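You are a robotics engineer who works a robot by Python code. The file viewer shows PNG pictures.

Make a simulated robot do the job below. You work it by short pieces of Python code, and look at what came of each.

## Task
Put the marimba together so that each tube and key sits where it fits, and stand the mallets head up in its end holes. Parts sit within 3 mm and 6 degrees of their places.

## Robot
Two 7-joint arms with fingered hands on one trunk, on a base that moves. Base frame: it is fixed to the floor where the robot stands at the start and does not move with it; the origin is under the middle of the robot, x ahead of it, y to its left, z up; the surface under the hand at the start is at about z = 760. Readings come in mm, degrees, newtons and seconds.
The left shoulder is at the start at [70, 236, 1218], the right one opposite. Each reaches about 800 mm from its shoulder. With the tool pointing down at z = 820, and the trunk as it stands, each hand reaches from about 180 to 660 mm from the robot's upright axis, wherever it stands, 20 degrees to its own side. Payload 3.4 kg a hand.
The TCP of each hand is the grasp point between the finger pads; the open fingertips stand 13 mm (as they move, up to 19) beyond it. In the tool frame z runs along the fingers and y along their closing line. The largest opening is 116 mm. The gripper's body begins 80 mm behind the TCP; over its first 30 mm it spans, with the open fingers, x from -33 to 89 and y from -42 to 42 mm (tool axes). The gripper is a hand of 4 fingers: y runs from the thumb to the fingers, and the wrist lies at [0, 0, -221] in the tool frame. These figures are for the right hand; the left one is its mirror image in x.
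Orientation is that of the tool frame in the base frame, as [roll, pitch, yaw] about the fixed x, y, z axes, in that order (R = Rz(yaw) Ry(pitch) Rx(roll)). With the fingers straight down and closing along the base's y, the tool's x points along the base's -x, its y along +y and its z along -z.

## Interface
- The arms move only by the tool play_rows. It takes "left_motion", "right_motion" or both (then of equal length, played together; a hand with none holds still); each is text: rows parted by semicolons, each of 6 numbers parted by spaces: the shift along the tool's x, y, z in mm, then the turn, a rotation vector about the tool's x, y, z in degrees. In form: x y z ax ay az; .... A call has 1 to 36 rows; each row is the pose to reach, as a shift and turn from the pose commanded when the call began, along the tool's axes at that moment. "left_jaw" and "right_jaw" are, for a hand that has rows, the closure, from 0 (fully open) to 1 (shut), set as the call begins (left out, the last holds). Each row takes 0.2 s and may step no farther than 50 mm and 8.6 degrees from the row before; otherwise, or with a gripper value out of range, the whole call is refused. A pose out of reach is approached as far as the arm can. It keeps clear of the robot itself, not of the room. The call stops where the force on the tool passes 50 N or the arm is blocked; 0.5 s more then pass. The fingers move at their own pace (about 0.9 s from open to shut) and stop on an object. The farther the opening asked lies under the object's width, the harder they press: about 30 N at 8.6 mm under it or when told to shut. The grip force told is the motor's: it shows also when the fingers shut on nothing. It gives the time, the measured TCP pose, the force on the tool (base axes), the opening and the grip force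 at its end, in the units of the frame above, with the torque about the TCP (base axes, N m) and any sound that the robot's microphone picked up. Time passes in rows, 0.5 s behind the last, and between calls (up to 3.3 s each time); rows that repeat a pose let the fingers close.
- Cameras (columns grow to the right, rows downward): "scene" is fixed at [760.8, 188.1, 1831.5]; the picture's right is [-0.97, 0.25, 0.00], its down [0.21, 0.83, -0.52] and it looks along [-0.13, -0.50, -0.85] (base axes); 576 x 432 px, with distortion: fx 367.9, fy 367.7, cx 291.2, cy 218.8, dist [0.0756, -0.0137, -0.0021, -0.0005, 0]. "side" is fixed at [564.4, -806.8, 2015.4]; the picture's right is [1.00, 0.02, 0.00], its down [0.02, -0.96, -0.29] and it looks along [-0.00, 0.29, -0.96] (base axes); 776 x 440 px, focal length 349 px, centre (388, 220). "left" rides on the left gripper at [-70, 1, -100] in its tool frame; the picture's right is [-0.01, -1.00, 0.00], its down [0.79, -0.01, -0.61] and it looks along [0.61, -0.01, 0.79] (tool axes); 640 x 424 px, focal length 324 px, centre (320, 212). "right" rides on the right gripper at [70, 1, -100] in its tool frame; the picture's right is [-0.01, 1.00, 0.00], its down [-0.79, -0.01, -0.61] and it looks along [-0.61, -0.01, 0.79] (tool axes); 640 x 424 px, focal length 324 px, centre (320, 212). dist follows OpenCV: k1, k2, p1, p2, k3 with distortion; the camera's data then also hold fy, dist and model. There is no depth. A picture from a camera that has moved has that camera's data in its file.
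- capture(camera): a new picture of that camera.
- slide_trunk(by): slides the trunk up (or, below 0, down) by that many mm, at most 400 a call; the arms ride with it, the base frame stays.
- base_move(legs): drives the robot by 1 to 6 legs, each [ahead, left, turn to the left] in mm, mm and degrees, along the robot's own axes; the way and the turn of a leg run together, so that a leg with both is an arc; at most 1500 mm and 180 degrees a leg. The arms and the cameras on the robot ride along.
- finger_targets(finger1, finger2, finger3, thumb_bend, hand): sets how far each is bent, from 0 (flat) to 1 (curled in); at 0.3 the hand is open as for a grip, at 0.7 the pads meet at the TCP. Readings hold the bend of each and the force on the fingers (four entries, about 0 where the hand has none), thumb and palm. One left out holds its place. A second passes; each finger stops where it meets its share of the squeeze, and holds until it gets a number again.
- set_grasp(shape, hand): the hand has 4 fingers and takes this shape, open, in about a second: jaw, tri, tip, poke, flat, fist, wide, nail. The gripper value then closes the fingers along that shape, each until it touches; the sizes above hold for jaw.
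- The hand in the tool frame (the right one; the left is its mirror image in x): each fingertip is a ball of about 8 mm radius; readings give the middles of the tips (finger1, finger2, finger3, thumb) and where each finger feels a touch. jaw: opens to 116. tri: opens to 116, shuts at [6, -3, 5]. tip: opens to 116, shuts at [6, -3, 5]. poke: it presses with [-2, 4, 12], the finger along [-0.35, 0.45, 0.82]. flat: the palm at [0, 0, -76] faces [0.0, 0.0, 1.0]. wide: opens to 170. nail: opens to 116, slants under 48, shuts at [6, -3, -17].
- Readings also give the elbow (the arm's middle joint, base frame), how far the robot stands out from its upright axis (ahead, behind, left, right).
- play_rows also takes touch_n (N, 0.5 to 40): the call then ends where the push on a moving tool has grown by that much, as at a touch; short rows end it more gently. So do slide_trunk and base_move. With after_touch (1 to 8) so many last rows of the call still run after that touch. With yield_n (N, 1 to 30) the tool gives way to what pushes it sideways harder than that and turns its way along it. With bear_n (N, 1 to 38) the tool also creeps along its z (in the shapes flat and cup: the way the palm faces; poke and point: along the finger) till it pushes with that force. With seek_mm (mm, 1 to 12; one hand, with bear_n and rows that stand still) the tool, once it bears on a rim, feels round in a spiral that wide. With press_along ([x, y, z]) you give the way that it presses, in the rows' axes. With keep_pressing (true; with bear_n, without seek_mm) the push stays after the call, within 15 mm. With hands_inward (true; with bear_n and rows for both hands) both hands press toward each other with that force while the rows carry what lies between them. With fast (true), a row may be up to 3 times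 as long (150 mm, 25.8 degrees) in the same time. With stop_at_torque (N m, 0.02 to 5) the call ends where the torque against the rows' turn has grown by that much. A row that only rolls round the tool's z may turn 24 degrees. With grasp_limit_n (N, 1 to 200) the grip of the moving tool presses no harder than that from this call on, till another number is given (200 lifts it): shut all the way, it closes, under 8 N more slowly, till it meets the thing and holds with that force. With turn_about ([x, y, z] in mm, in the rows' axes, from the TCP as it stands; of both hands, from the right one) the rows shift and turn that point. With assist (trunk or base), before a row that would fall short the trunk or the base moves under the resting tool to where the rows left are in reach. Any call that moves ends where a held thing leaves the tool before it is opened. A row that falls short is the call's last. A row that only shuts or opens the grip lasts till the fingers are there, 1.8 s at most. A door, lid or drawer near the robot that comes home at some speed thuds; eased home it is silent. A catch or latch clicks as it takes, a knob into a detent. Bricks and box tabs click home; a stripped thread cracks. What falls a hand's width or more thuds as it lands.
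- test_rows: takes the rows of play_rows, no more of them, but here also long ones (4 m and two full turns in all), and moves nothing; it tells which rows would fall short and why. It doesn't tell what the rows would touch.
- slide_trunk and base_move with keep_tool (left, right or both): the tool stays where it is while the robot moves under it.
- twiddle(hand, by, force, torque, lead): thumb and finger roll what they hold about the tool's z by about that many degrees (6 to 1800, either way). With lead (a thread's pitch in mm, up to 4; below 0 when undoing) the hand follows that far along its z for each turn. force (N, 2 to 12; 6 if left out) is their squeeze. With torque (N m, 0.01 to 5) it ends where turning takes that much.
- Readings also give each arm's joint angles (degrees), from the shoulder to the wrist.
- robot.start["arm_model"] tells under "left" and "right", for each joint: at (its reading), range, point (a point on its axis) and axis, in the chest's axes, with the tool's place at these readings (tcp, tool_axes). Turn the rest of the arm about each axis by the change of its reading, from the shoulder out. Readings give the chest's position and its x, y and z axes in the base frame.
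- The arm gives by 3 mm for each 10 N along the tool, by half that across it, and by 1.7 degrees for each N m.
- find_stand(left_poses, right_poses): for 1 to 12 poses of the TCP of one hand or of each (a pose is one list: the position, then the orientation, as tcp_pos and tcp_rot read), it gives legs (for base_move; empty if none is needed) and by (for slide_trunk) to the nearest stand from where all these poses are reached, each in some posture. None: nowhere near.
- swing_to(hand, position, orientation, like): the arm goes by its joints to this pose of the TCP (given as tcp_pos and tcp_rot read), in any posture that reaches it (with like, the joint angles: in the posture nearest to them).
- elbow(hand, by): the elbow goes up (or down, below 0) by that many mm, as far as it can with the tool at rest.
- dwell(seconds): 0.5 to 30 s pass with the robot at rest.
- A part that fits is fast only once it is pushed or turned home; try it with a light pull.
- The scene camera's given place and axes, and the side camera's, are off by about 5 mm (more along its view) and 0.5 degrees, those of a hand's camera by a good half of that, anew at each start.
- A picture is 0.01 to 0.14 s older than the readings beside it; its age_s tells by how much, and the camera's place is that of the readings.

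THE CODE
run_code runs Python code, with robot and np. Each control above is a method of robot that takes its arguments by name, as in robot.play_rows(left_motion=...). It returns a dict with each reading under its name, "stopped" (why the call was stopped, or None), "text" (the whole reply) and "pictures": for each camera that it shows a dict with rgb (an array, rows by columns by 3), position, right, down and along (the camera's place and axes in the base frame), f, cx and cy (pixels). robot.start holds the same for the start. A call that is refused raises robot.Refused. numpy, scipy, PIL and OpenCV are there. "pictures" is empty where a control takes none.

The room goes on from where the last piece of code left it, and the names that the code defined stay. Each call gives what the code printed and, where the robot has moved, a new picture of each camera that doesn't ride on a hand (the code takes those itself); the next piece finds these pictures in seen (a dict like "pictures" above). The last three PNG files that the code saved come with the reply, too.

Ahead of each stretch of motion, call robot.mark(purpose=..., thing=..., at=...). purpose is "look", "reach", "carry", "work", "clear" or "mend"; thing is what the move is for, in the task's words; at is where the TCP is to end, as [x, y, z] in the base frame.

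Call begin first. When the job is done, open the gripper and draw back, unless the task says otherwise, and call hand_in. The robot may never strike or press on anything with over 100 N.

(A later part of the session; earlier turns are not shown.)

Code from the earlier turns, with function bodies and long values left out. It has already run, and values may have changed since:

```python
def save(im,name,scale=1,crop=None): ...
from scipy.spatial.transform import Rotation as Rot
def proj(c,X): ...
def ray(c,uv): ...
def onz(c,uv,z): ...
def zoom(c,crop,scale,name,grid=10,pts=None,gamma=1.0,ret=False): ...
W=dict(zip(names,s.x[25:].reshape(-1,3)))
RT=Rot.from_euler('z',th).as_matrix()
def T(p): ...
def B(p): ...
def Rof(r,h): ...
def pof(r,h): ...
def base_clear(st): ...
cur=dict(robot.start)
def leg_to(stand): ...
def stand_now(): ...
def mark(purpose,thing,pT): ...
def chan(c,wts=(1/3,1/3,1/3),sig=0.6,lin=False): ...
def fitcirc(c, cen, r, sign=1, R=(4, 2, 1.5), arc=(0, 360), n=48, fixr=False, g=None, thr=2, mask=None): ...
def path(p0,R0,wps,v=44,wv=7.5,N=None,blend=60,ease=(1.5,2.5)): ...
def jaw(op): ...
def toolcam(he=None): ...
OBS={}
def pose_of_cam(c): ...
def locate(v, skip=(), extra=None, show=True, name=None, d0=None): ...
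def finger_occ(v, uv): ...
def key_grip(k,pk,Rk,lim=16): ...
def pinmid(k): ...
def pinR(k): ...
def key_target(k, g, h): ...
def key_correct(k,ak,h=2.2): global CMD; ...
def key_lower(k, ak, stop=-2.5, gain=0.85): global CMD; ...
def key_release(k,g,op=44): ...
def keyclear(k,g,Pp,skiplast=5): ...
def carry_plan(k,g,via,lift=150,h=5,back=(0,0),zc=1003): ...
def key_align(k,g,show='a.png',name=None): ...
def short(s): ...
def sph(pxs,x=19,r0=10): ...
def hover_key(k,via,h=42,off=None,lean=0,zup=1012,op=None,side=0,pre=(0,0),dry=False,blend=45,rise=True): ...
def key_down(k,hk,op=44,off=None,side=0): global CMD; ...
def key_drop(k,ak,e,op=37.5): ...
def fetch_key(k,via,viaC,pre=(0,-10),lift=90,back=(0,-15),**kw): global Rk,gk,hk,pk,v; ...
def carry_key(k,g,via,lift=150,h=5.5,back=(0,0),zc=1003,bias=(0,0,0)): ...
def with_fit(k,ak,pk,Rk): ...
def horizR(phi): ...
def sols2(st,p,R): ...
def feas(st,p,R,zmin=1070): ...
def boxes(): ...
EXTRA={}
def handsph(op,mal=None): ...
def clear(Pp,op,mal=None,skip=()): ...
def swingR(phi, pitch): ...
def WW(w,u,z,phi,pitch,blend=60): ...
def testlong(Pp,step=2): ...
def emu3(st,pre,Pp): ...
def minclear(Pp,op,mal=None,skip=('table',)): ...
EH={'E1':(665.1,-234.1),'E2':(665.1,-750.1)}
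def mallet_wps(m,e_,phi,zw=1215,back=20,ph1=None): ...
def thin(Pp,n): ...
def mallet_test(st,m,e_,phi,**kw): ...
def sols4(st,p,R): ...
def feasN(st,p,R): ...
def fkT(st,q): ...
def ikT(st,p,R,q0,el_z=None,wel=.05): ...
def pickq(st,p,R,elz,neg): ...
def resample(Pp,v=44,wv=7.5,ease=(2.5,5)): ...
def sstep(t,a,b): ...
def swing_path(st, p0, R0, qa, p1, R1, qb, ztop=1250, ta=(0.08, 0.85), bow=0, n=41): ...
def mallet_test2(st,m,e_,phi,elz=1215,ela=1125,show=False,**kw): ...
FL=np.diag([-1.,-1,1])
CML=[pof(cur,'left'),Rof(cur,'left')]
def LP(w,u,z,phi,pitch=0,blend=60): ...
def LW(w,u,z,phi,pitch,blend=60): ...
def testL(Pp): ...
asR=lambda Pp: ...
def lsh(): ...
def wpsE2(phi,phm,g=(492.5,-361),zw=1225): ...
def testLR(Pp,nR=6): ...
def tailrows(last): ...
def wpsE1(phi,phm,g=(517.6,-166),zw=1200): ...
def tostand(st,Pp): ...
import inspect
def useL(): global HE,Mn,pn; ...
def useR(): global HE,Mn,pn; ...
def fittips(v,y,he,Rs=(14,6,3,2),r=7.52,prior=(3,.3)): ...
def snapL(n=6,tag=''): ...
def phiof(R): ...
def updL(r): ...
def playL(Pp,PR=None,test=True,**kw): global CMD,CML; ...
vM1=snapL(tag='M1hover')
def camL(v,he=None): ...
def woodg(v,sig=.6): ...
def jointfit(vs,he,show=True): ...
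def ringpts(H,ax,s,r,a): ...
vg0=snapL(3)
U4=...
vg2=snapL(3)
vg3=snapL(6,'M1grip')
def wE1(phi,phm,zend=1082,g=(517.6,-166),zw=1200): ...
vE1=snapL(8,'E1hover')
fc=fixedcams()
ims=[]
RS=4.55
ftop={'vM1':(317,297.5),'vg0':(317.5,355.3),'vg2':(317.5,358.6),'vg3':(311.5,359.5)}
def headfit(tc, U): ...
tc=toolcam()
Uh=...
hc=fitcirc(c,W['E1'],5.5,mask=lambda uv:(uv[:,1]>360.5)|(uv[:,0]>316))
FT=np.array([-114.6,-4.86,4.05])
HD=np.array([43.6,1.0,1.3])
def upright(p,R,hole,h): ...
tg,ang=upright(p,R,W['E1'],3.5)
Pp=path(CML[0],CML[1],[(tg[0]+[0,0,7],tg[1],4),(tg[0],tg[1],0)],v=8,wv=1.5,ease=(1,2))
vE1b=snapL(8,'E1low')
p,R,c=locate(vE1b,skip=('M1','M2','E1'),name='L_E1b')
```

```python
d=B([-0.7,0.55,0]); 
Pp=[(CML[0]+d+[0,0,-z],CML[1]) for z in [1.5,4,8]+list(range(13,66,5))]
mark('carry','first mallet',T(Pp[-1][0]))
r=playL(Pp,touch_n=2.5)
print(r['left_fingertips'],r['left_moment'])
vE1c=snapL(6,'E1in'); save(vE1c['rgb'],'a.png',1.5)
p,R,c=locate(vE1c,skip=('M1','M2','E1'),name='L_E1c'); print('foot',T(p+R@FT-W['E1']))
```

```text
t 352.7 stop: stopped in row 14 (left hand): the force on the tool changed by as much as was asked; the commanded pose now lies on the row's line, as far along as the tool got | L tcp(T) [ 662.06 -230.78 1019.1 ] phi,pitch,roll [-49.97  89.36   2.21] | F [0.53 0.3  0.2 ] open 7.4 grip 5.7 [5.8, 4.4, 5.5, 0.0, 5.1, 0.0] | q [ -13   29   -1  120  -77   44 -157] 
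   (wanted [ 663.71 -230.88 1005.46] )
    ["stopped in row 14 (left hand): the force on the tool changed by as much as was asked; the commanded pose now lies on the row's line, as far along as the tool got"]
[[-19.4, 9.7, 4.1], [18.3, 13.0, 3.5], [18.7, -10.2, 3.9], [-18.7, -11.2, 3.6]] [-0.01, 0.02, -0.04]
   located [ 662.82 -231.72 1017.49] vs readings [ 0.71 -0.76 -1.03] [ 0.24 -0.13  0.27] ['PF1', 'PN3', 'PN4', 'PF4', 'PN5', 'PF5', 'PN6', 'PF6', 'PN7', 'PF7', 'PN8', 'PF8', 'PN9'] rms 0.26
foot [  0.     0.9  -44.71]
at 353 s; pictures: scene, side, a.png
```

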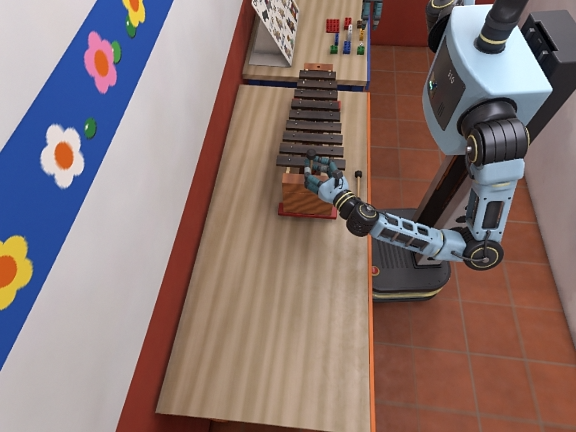

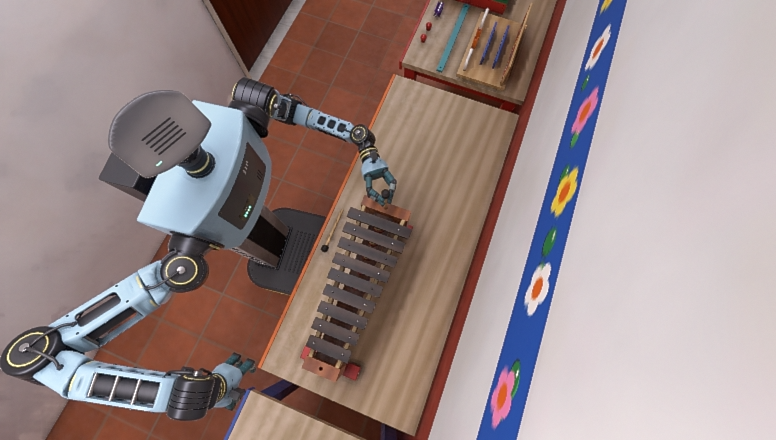

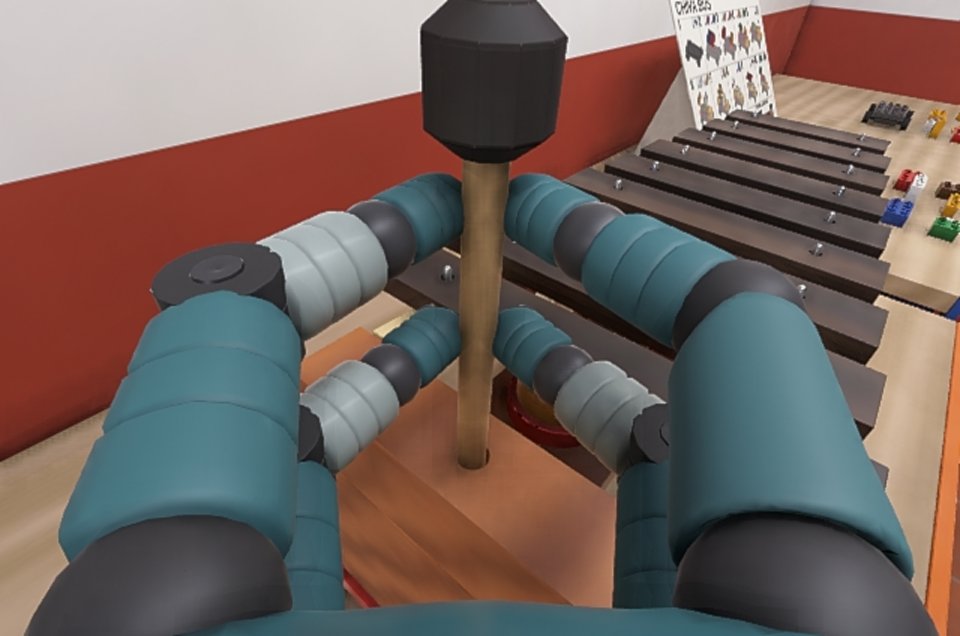

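```python
EXTRA['mallet1']=([651,-248,947],[679,-220,1077])
zb=CML[1][:,2]
back=[(CML[0],CML[1])]+[(CML[0]-zb*s_+[0,0,s_*.05],CML[1]) for s_ in (8,24,40,48)]
p1,R1=back[-1]; print(T(p1),T(p1-221*zb))
def wM2(wz=(1095,1105,1085),ww=(492,497,497)):
    return [LW(ww[0],-45,wz[0],-74,66,60),LW(ww[1],-115,wz[1],-88,34,70),LW(ww[2],-260,wz[2],-90,10,70),LP(492.5,-360,820,-90,2)]
Pp=path(p1,R1,wM2(),ease=(2,5)); print(len(Pp),minclear(asR(Pp),34),testL(back+Pp))
sh=lsh()
for (p,R),l in zip(Pp,clear(asR(Pp),34).split('\n')): print(l.split('L')[0],l.split('  ')[-1],phiof(R).round(0),np.linalg.norm(T(p-221*R[:,2])-sh).round(0))
```

```text
[ 631.21 -194.02 1022.04] [ 489.15  -24.74 1024.51]
18 7.448406793836625 ok
[ 627. -196. 1021.] wrist [ 489.  -24. 1028.]  28 finger-mallet1 [-51.  88.   2.] 329.0
[ 613. -204. 1018.] wrist [ 487.  -23. 1040.]  21 finger-mallet1 [-55.  84.   1.] 322.0
[ 595. -213. 1015.] wrist [ 487.  -25. 1055.]  24 finger-mallet1 [-60.  79.   0.] 313.0
[ 578. -222. 1009.] wrist [ 489.  -29. 1069.]  35 finger-big [-65.  74.  -0.] 306.0
[ 562. -229. 1002.] wrist [ 494.  -34. 1080.]  27 finger-big [-71.  69.  -0.] 301.0
[ 548. -234.  992.] wrist [ 496.  -44. 1091.]  20 finger-big [-75.  63.  -0.] 295.0
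[ 535. -238.  979.] wrist [ 495.  -57. 1100.]  20 finger-big [-78.  57.  -1.] 285.0
[ 525. -239.  963.] wrist [ 496.  -72. 1105.]  19 finger-keyA [-81.  50.  -1.] 278.0
[ 516. -240.  947.] wrist [ 498.  -90. 1107.]  19 finger-keyA [-84.  43.  -1.] 274.0
[ 509. -244.  931.] wrist [ 501. -112. 1109.]  20 finger-big [-87.  37.  -0.] 271.0
[ 503. -253.  913.] wrist [ 499. -144. 1105.]  16 finger-keyA [-88.  30.  -0.] 267.0
[ 499. -268.  895.] wrist [ 497. -184. 1100.]  7 finger-keyA [-89.  22.  -0.] 269.0
[ 498. -286.  879.] wrist [ 497. -229. 1093.]  12 finger-keyA [-90.  15.  -0.] 279.0
[ 496. -306.  862.] wrist [ 496. -272. 1081.]  16 palm-keyA [-90.   9.   0.] 297.0
[ 495. -330.  844.] wrist [ 495. -307. 1063.]  18 palm-keyA [-90.   6.  -0.] 319.0
[ 493. -346.  830.] wrist [ 493. -332. 1051.]  28 palm-keyE [-90.   4.  -0.] 336.0
[ 493. -357.  823.] wrist [ 493. -347. 1043.]  28 neck-keyE [-90.   2.  -0.] 347.0
[ 493. -360.  820.] wrist [ 493. -352. 1041.]  28 neck-keyE [-90.   2.  -0.] 351.0
at 353 s; pictures: scene, side
```

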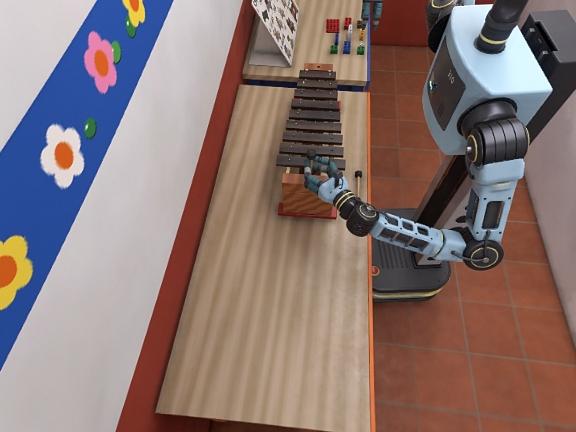

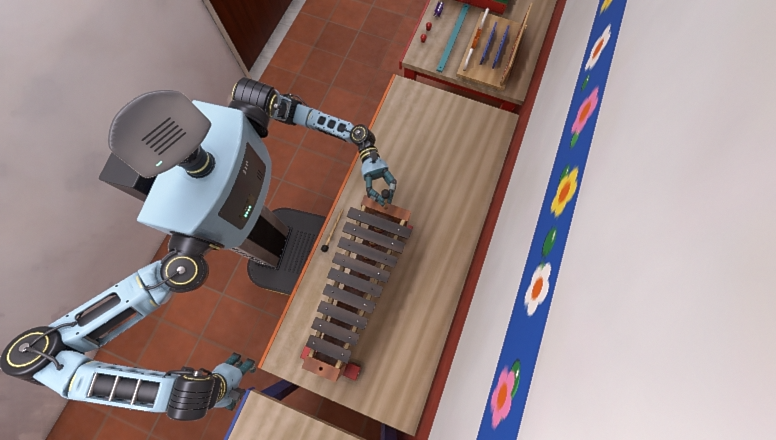

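```python
def wM2(a):
    return [LW(a[0],a[1],a[2],-74,a[3],60),LW(a[4],a[5],a[6],-89,a[7],70),LW(a[8],-250,a[9],-90,6,70),LP(492.5,-360,820,-90,2)]
for a in [(478,-35,1095,64,482,-105,1095,27,486,1072),(475,-30,1100,64,480,-95,1095,25,484,1070),(472,-30,1100,62,478,-95,1090,22,484,1065)]:
    Pp=path(p1,R1,wM2(a),ease=(2,5)); print(len(Pp),minclear(asR(Pp),34),min(np.linalg.norm(T(p-221*R[:,2])-sh) for p,R in Pp),testL(back+Pp))
a=(475,-30,1100,64,480,-95,1095,25,484,1070); Pp=path(p1,R1,wM2(a),ease=(2,5))
for (p,R),l in zip(Pp,clear(asR(Pp),34).split('\n')): print(l.split('L')[0],l.split('  ')[-1],phiof(R).round(0),np.linalg.norm(T(p-221*R[:,2])-sh).round(0))
```

```text
19 23.63254933949899 259.982789878645 ok
19 26.471213147302997 259.59413228166494 ok
19 27.256351428721345 260.9621313937669 ok
[ 626. -195. 1021.] wrist [ 488.  -23. 1028.]  29 finger-mallet1 [-51.  88.   2.] 329.0
[ 610. -200. 1018.] wrist [ 484.  -20. 1040.]  26 finger-mallet1 [-55.  84.   1.] 321.0
[ 590. -205. 1014.] wrist [ 480.  -18. 1056.]  33 finger-mallet1 [-60.  79.   0.] 310.0
[ 570. -210. 1009.] wrist [ 478.  -18. 1071.]  38 finger-big [-65.  74.  -0.] 301.0
[ 551. -213. 1001.] wrist [ 479.  -20. 1082.]  31 finger-big [-70.  69.  -0.] 296.0
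[ 535. -213.  990.] wrist [ 482.  -23. 1090.]  29 finger-big [-74.  63.  -0.] 293.0
[ 523. -212.  978.] wrist [ 479.  -33. 1100.]  34 finger-big [-77.  56.  -1.] 282.0
[ 513. -209.  963.] wrist [ 479.  -43. 1105.]  43 finger-big [-79.  50.  -1.] 275.0
[ 504. -204.  945.] wrist [ 480.  -55. 1106.]  41 finger-big [-82.  43.  -1.] 270.0
[ 497. -200.  927.] wrist [ 481.  -71. 1106.]  42 finger-big [-85.  36.  -1.] 266.0
[ 491. -201.  912.] wrist [ 484.  -92. 1104.]  38 finger-big [-87.  30.  -1.] 263.0
[ 485. -207.  894.] wrist [ 484. -122. 1098.]  38 finger-big [-89.  23.  -0.] 260.0
[ 483. -231.  872.] wrist [ 482. -172. 1085.]  40 finger-big [-90.  15.  -0.] 261.0
[ 484. -263.  857.] wrist [ 484. -232. 1076.]  30 palm-keyA [-90.   8.  -0.] 277.0
[ 487. -297.  843.] wrist [ 487. -278. 1063.]  26 palm-keyA [-90.   5.   0.] 300.0
[ 489. -324.  833.] wrist [ 489. -310. 1053.]  27 palm-keyA [-90.   4.   0.] 321.0
[ 491. -344.  826.] wrist [ 491. -334. 1046.]  30 neck-keyE [-90.   3.   0.] 337.0
[ 492. -356.  821.] wrist [ 492. -348. 1042.]  28 neck-keyE [-90.   2.   0.] 348.0
[ 493. -360.  820.] wrist [ 493. -352. 1041.]  28 neck-keyE [-90.   2.   0.] 351.0
at 353 s; pictures: scene, side
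```

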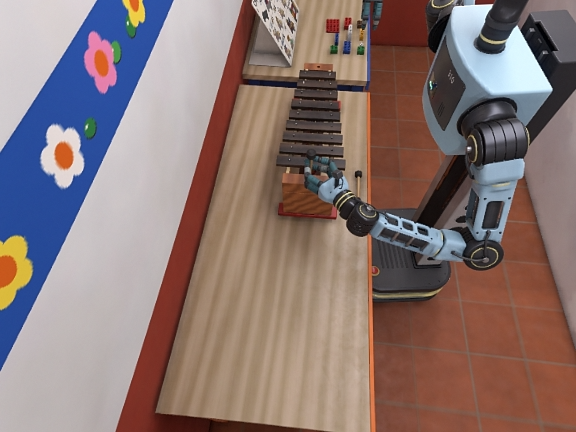

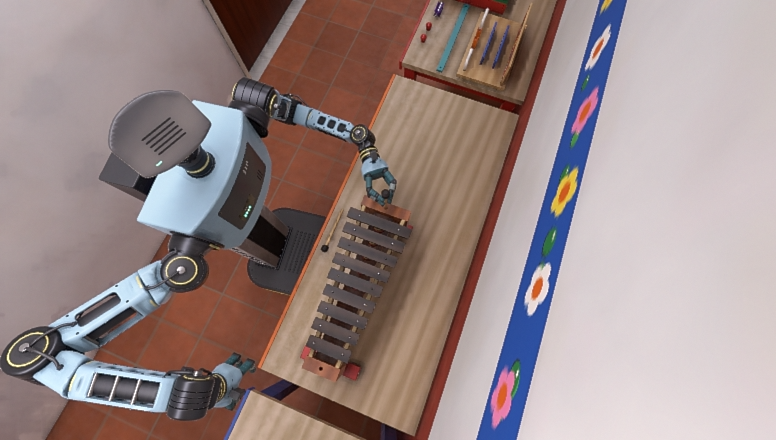

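```python
mark('clear','first mallet',T(back[-1][0]))
r=playL([back[0]]+back,left_jaw=jaw(32))
vb=snapL(6,'M1 standing'); save(vb['rgb'],'a.png',1.5)
p,R,c=locate(vb,skip=('M1','M2','E1'),name='L_E1d')
```

```text
t 355.3 stop: None | L tcp(T) [ 632.89 -196.2  1022.9 ] phi,pitch,roll [-49.97  89.37   2.21] | F [0.52 0.61 0.2 ] open 32.7 grip 0.1 [0.0, 0.0, 0.0, 0.1, 0.0, 0.0] | q [ -21   30    8  123  -70   49 -161] 
   read - commanded [ 1.68 -2.18  0.86] [-0.01 -0.    0.  ]
   located [ 633.22 -196.31 1021.09] vs readings [ 0.58 -1.07 -1.4 ] [ 0.41 -0.24  0.32] ['PF1', 'PF2', 'PF3', 'PN4', 'PF4', 'PN5', 'PF5', 'PN6', 'PF6', 'PN7', 'PF7', 'PN8', 'PF8', 'PN9'] rms 0.28
at 355 s; pictures: scene, side, a.png
```

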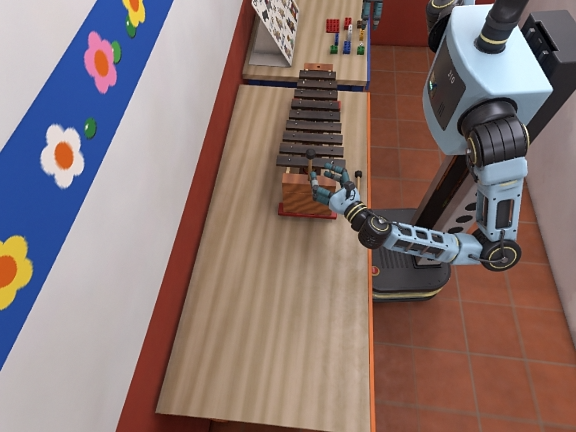

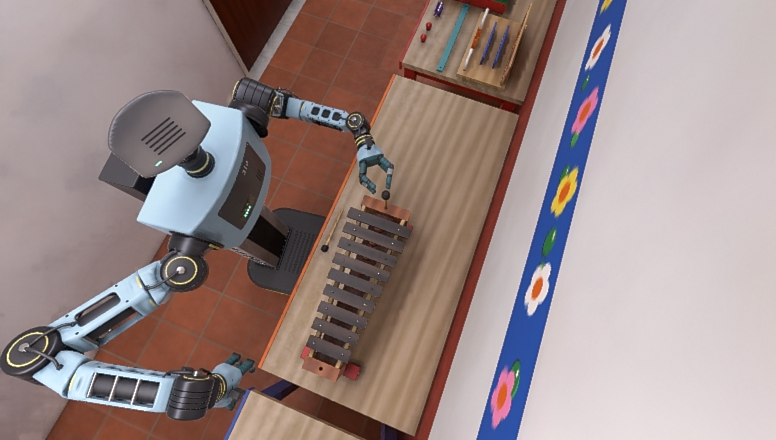

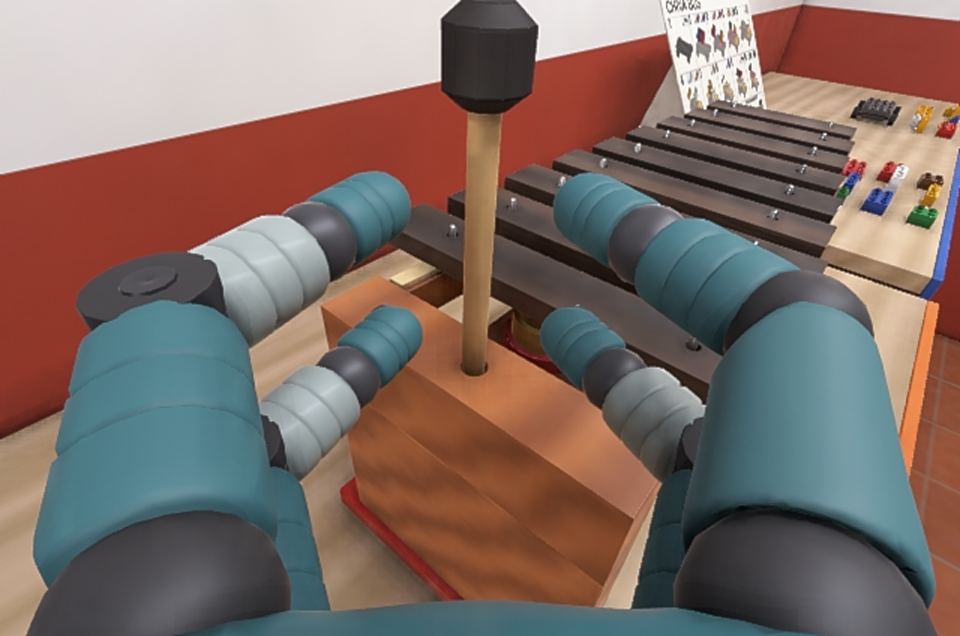

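```python
PM2=path(CML[0],CML[1],wM2(a),ease=(2,5))
def rideL(st,pose):
    # where a pose held now ends up once the robot stands at st
    now=stand_now(); Rd=RT@Rot.from_euler('z',st[2]-now[2],degrees=True).as_matrix()@RT.T
    return Rd@(pose[0]-B([now[0],now[1],0]))+B([st[0],st[1],0]),Rd@pose[1]
def wE2(p0,R0,phi,zend=1082,zw=1175):
    an=np.radians(phi); wr=np.array(EH['E2'])-225.3*np.array([np.cos(an),np.sin(an)]); w0=T(p0-221*R0[:,2]); ph0=phiof(R0)[0]
    f=lambda t:w0[:2]+(wr-w0[:2])*t
    return [LW(*f(.25),zw,ph0+(phi-ph0)*.25,32,70),LW(*f(.6),zw+10,ph0+(phi-ph0)*.6,66,60),LW(*wr,1125,phi,89,30),LW(*wr,zend,phi,90)]
gr=LP(492.5,-361,774,-90,2); lift=LP(486,-361,900,-90,2)
pre=thin(PM2,9)+[gr[:2],lift[:2]]
for st in [(200,-600,7.1,0),(200,-680,7.1,0),(190,-600,0,0),(190,-640,0,0),(190,-680,0,0),(200,-600,-8,0),(210,-620,0,0)]:
    p0,R0=rideL(st,lift)
    for phi in (-50,-60):
        Pp=path(p0,R0,wE2(p0,R0,phi),ease=(2,5))
        print(st,round(base_clear(st)),T(p0).round(0),phi,len(Pp),round(minclear(asR(Pp[:-3]),8,mal=43)),testL(pre+tostand(st,Pp+[(Pp[-1][0]-[0,0,65],Pp[-1][1]),(Pp[-1][0]-[0,0,65]-60*Pp[-1][1][:,2],Pp[-1][1])])))
```

```text
(200, -600, 7.1, 0) 64 [ 466. -560.  900.] -50 18 23 ok
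(200, -600, 7.1, 0) 64 [ 466. -560.  900.] -60 17 19 ok
(200, -680, 7.1, 0) 42 [ 466. -640.  900.] -50 18 31 ok
(200, -680, 7.1, 0) 42 [ 466. -640.  900.] -60 17 30 ok
(190, -600, 0, 0) 78 [ 459. -593.  900.] -50 18 32 left hand would fall short: row 26 (row 26: the arm would meet the robot's body; short by 3.0 mm and 2.0 degrees
(190, -600, 0, 0) 78 [ 459. -593.  900.] -60 17 27 ok
(190, -640, 0, 0) 68 [ 459. -633.  900.] -50 18 34 ok
(190, -640, 0, 0) 68 [ 459. -633.  900.] -60 17 31 ok
(190, -680, 0, 0) 65 [ 459. -673.  900.] -50 18 39 ok
(190, -680, 0, 0) 65 [ 459. -673.  900.] -60 17 34 ok
(200, -600, -8, 0) 80 [ 467. -630.  900.] -50 19 36 left hand would fall short: row 26, 27, 28 (row 26: the arm would meet the robot's body; short by 18.0 mm and 6.0 degrees
(200, -600, -8, 0) 80 [ 467. -630.  900.] -60 18 33 ok
(210, -620, 0, 0) 53 [ 479. -613.  900.] -50 18 31 ok
(210, -620, 0, 0) 53 [ 479. -613.  900.] -60 17 28 ok
at 355 s; pictures: scene, side
```

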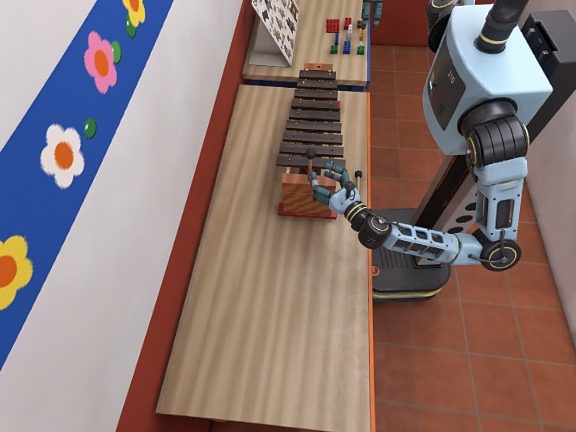

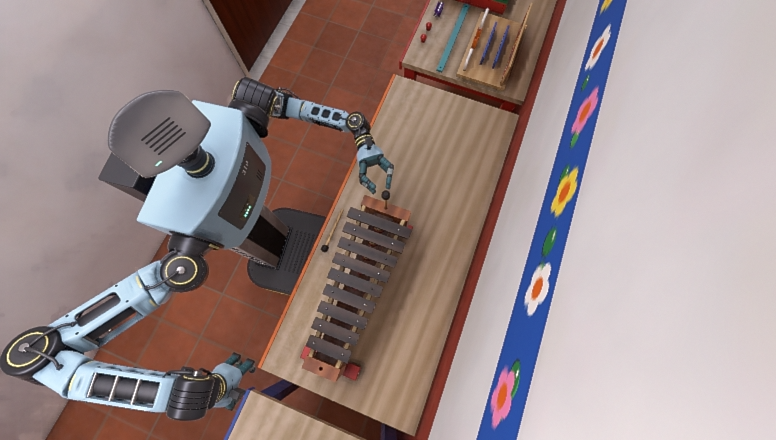

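```python
mark('reach','second mallet',T(PM2[-1][0]))
r=playL(PM2,left_jaw=jaw(27))
vM2=snapL(6,'M2hover'); save(vM2['rgb'],'a.png',1.5)
c=camL(vM2); print(T(pose_of_cam(c)[0]))
zoom(vM2,(270,0,370,100),7,'b.png',gamma=.6); zoom(vM2,(295,275,345,315),12,'c.png',grid=5)
```

```text
t 359.6 stop: None | L tcp(T) [ 494.  -359.1  820.7] phi,pitch,roll [-90.09   1.9    0.1 ] | F [ 0.05  0.76 -0.1 ] open 26.7 grip 0.0 [0.1, 0.1, 0.0, 0.0, 0.0, 0.0] | q [  36   22  -78  118 -139   99 -102] 
   read - commanded [1.5 0.9 0.7] [ 0.1   0.1  -0.09]
[ 493.63 -358.88  820.62]
at 360 s; pictures: scene, side, a.png, b.png, c.png
```

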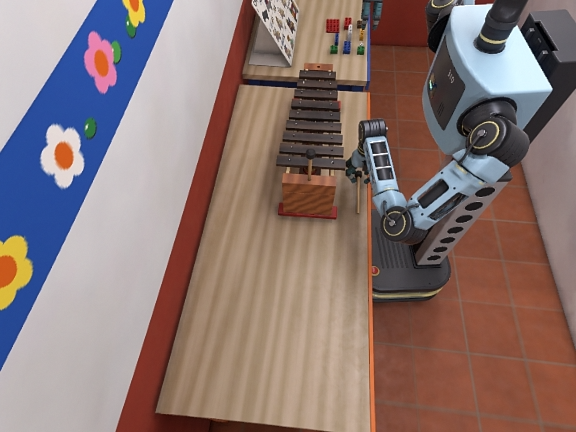

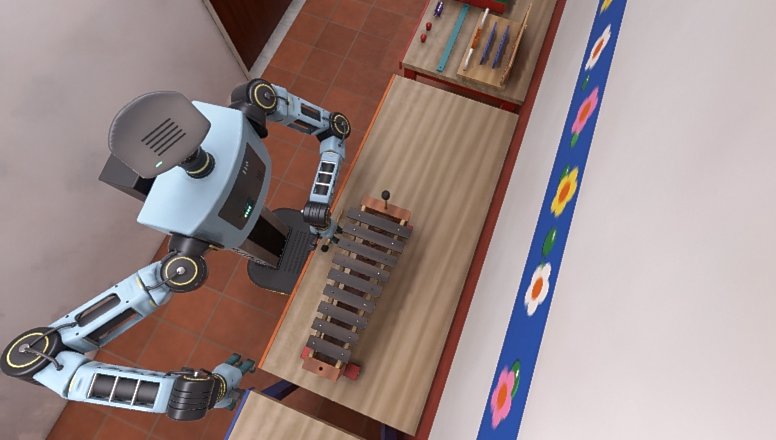

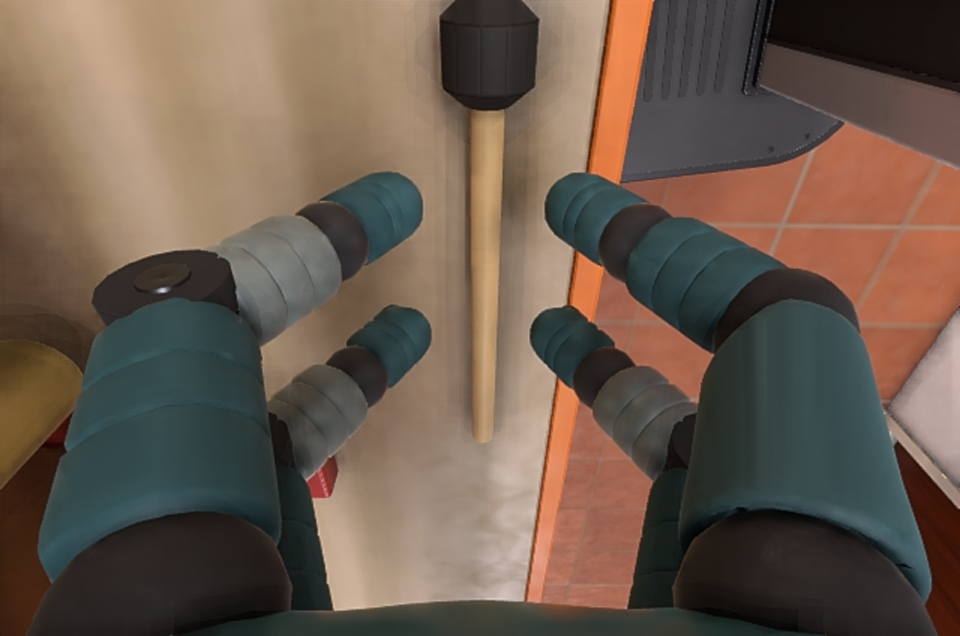

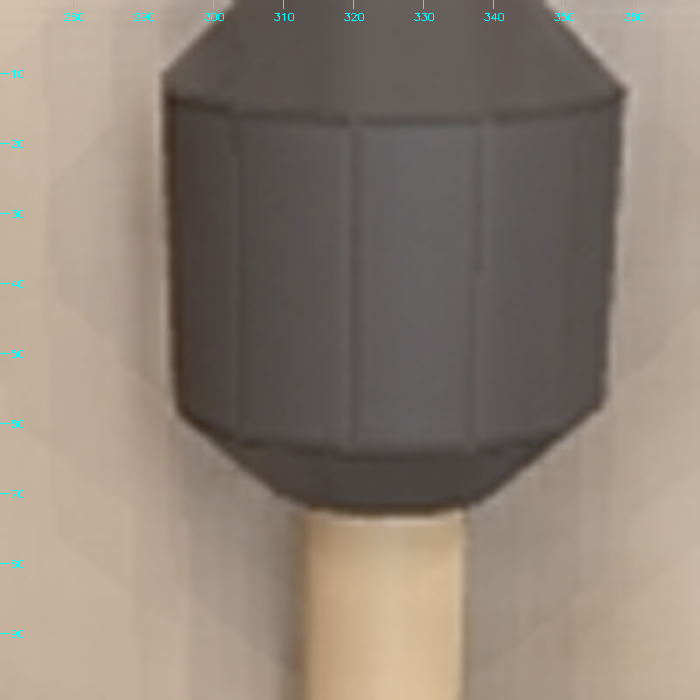

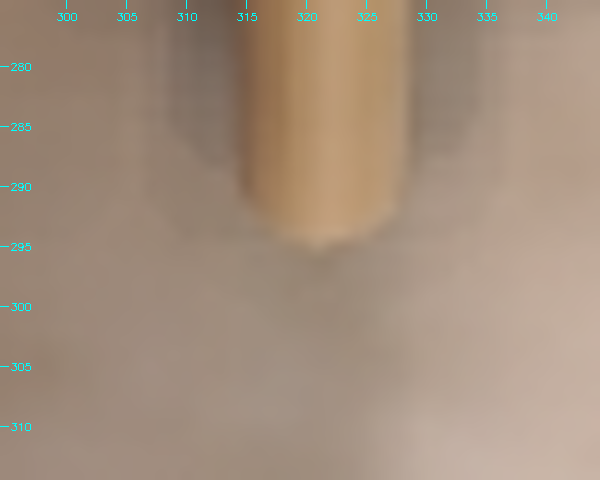

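```python
pp,RR=pose_of_cam(c)
a_,b_=headfit(toolcam(),[(292.7,10.0),(358.6,12.3),(294.8,58.0),(355.8,56.8)]); print(T(pp+RR@a_),T(pp+RR@b_))
print(T(onz(c,(321.3,295.2),762+2*RS)),T(onz(c,(324.4,85),774)))
print('left force',cur['left_force'],'trunk',cur['chest position'])
```

```text
[ 491.83 -412.23  775.52] [ 491.68 -395.92  774.78]
[ 491.85 -244.74  771.1 ] [ 491.87 -384.79  774.  ]
left force [0.3, 0.7, -0.1] trunk [74.7, -453.8, 1215.5]
at 360 s; pictures: none, as the robot has not moved
```

```python
mark('reach','second mallet',(491.8,-361,774.7))
Pd=path(CML[0],CML[1],[LP(491.2,-362,773.4,-90,2.2)],v=18,ease=(1,3)); print(len(Pd))
r=playL(Pd)
vh0=snapL(3); save(vh0['rgb'],'a.png',1.2)
zz=T(pof(r,'left'))[2]; print(zz,r['left_fingertips'],r.get('left_touch'))
if not r['stopped'] and r['left_force'][2]<5 and (zz<775.4 or max(r['left_finger forces'])>.6):
    r=playL([(CML[0],CML[1])],left_jaw=1.0,grasp_limit_n=6)
    print(r['left_fingertips'],r.get('left_touch'),r.get('left_mean force'))
    vh1=snapL(6,'M2grip'); save(vh1['rgb'],'b.png',1.5)
```

```text
5
t 361.1 stop: None | L tcp(T) [ 492.09 -361.48  776.  ] phi,pitch,roll [-89.99   2.1    0.2 ] | F [-0.11 -0.89  0.2 ] open 26.7 grip 0.0 [0.0, 0.1, 0.1, 0.0, 0.0, 0.0] | q [  34   22  -82  112 -142   92 -104] 
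   read - commanded [0.89 0.52 2.6 ] [0.1  0.2  0.01]
776.0000000000002 [[-19.2, 21.0, 5.0], [18.8, 20.7, 4.8], [18.6, -21.7, 5.0], [-19.4, -22.2, 5.4]] None
at 361 s; pictures: scene, side, a.png
```

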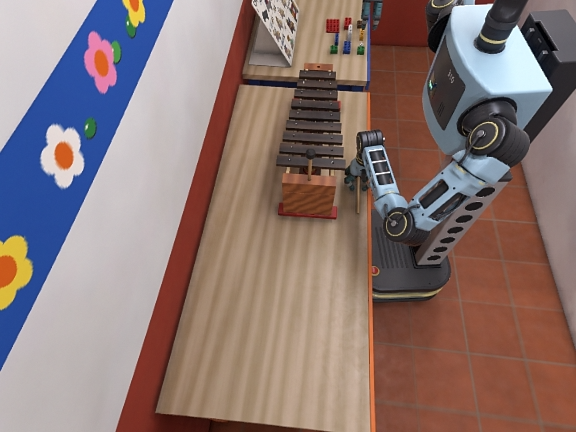

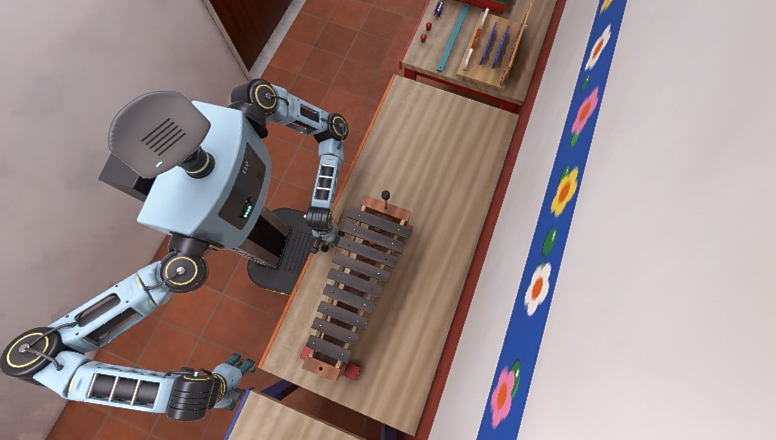

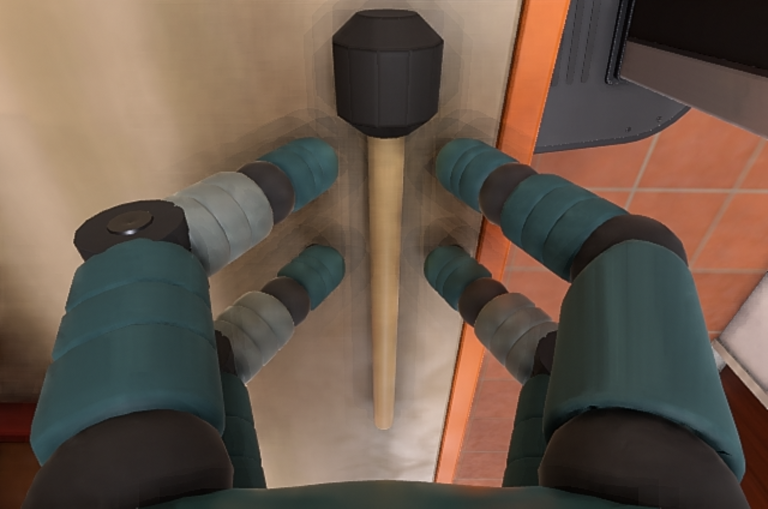

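```python
r=playL([(CML[0]-[0,0,1.0],CML[1])])
zz=T(pof(r,'left'))[2]; print(zz,r.get('left_touch'))
vh0b=snapL(3)
if not r['stopped'] and r['left_force'][2]<6 and (zz<775.4 or max(r['left_finger forces'])>.6):
    r=playL([(CML[0],CML[1])],left_jaw=1.0,grasp_limit_n=6)
    print(r['left_fingertips'],r.get('left_touch'),r.get('left_mean force'))
    vh1=snapL(6,'M2grip'); save(vh1['rgb'],'b.png',1.5)
```

```text
t 361.8 stop: None | L tcp(T) [ 492.15 -361.04  775.8 ] phi,pitch,roll [-89.99   2.1    0.2 ] | F [ 1.18 -0.32  0.3 ] open 26.7 grip 0.2 [0.0, 0.1, 0.4, 0.1, 0.0, 0.0] | q [  34   23  -82  112 -142   92 -104] 
   read - commanded [0.95 0.96 3.4 ] [0.1  0.2  0.01]
775.8000000000002 [None, None, [22.3, -23.6, 14.4], None]
at 362 s; pictures: scene, side
```

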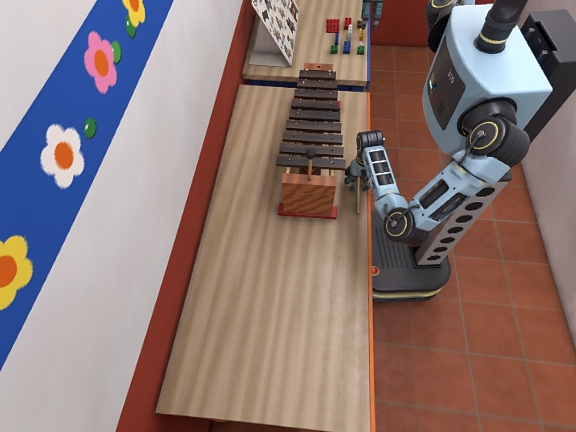

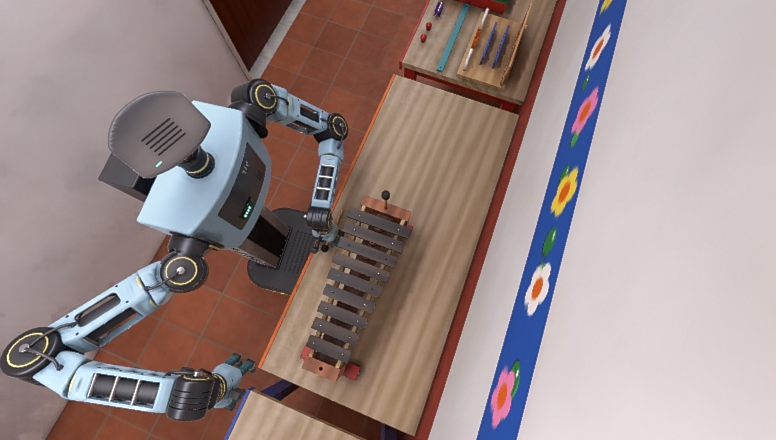

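```python
r=playL([(CML[0],CML[1])],left_jaw=1.0,grasp_limit_n=6)
print(r['left_fingertips'],r.get('left_touch'),r.get('left_mean force'))
vh1=snapL(6,'M2grip'); save(vh1['rgb'],'a.png',1.5)
save(np.hstack([zoom(v,(270,0,385,125),5,None,gamma=.6,ret=True) for v in (vh0b,vh1)]),'b.png')
save(np.hstack([zoom(v,(300,338,345,368),12,None,grid=5,ret=True) for v in (vh0b,vh1)]),'c.png')
```

```text
t 363.2 stop: None | L tcp(T) [ 492.11 -360.94  775.9 ] phi,pitch,roll [-89.99   2.1    0.2 ] | F [-0.05  0.73  1.4 ] open 6.3 grip 6.4 [5.3, 5.3, 5.4, 0.0, 5.4, 0.0] | q [  34   23  -82  112 -142   92 -104] 
   read - commanded [0.91 1.06 3.5 ] [0.1  0.2  0.01]
[[-18.3, 11.1, 4.7], [18.9, 10.7, 4.2], [19.3, -10.1, 3.7], [-19.2, -10.0, 4.7]] [[-19.1, 4.6, 4.7], [19.2, 4.2, 4.1], [18.8, -3.6, 4.3], [-18.8, -5.3, 3.8]] [0.02, 0.07, 0.44]
at 363 s; pictures: scene, side, a.png, b.png, c.png
```

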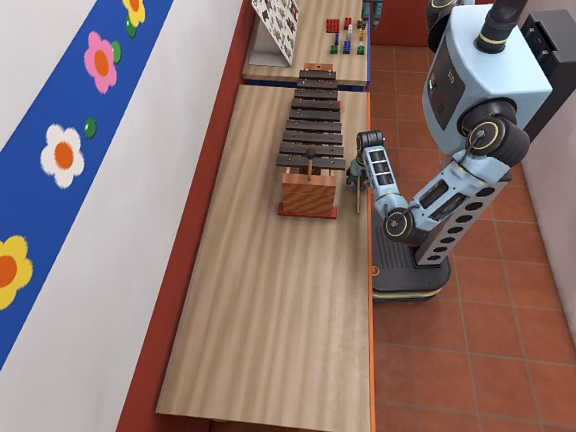

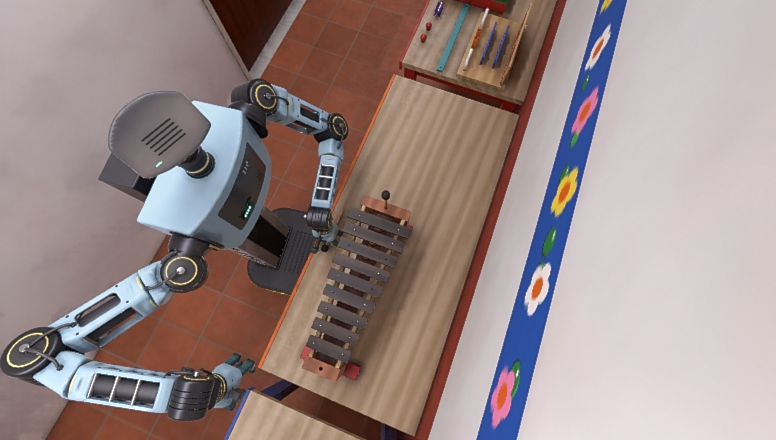

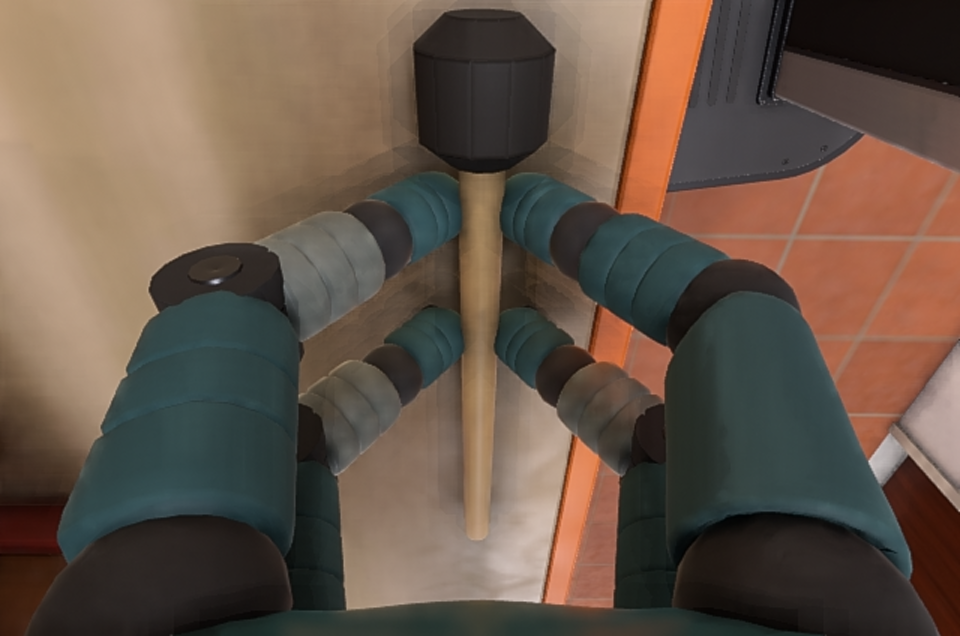

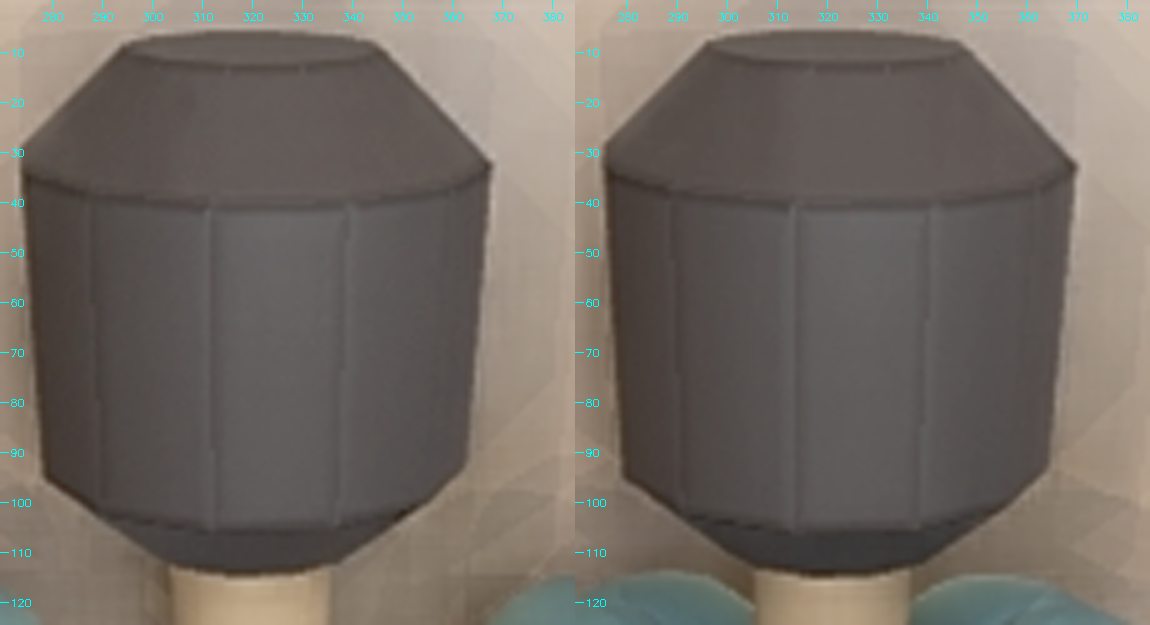

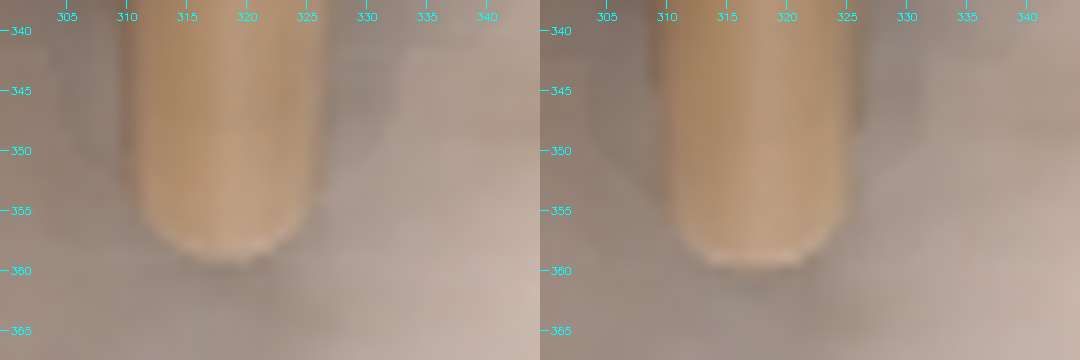

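```python
lift=LP(486,-361,900,-90,2); st2=(195,-650,stand_now()[2],0)
PL=path(CML[0],CML[1],[lift],v=40,ease=(3,1.5)); print([T(p)[2].round(0) for p,R in PL],base_clear(st2),leg_to(st2))
p0,R0=rideL(st2,lift); Pp=path(p0,R0,wE2(p0,R0,-55),ease=(2,5))
ok=testL(PL+tostand(st2,Pp+[(Pp[-1][0]-[0,0,65],Pp[-1][1]),(Pp[-1][0]-[0,0,65]-60*Pp[-1][1][:,2],Pp[-1][1])])); print(ok)
if ok=='ok':
    mark('carry','second mallet',T(lift[0]))
    r=playL(PL)
    if not r['stopped'] and r['left_grip_width']>5 and min(np.array(r['left_finger forces'])[[0,1,2,4]])>2:
        mark('carry','second mallet',T(p0))
        r=updL(robot.base_move(legs=[leg_to(st2)])); print(stand_now())
        CML=[pof(r,'left'),Rof(r,'left')]; CMD=[pof(r,'right'),Rof(r,'right')]; ST=tuple(stand_now())+(0,)
    vh2=snapL(6,'M2 ride'); save(vh2['rgb'],'a.png',1.5)
```

```text
[np.float64(778.0), np.float64(795.0), np.float64(822.0), np.float64(856.0), np.float64(889.0), np.float64(900.0)] 50.53182908480727 [-55.49326987405363, -243.65325484593052, 0.0]
ok
t 365.0 stop: None | L tcp(T) [ 486.   -360.48  901.  ] phi,pitch,roll [-89.99   2.1    0.2 ] | F [ 0.33  0.86 -0.3 ] open 7.3 grip 5.7 [5.3, 5.3, 5.4, 0.0, 5.4, 0.0] | q [  53   23  -81  127 -121  102  -90] 
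   read - commanded [-0.    0.52  1.  ] [-0.1   0.2   0.01]
t 367.4 stop: None | L tcp(T) [ 464.9  -616.72  903.  ] phi,pitch,roll [-89.79   1.9    0.1 ] | F [ 0.23 -0.34  0.3 ] open 6.7 grip 6.5 [5.1, 5.1, 5.2, 0.0, 4.9, 0.0] | q [  53   22  -81  127 -121  102  -90] 
[ 201.74 -655.15    7.72]
at 367 s; pictures: scene, side, a.png
```

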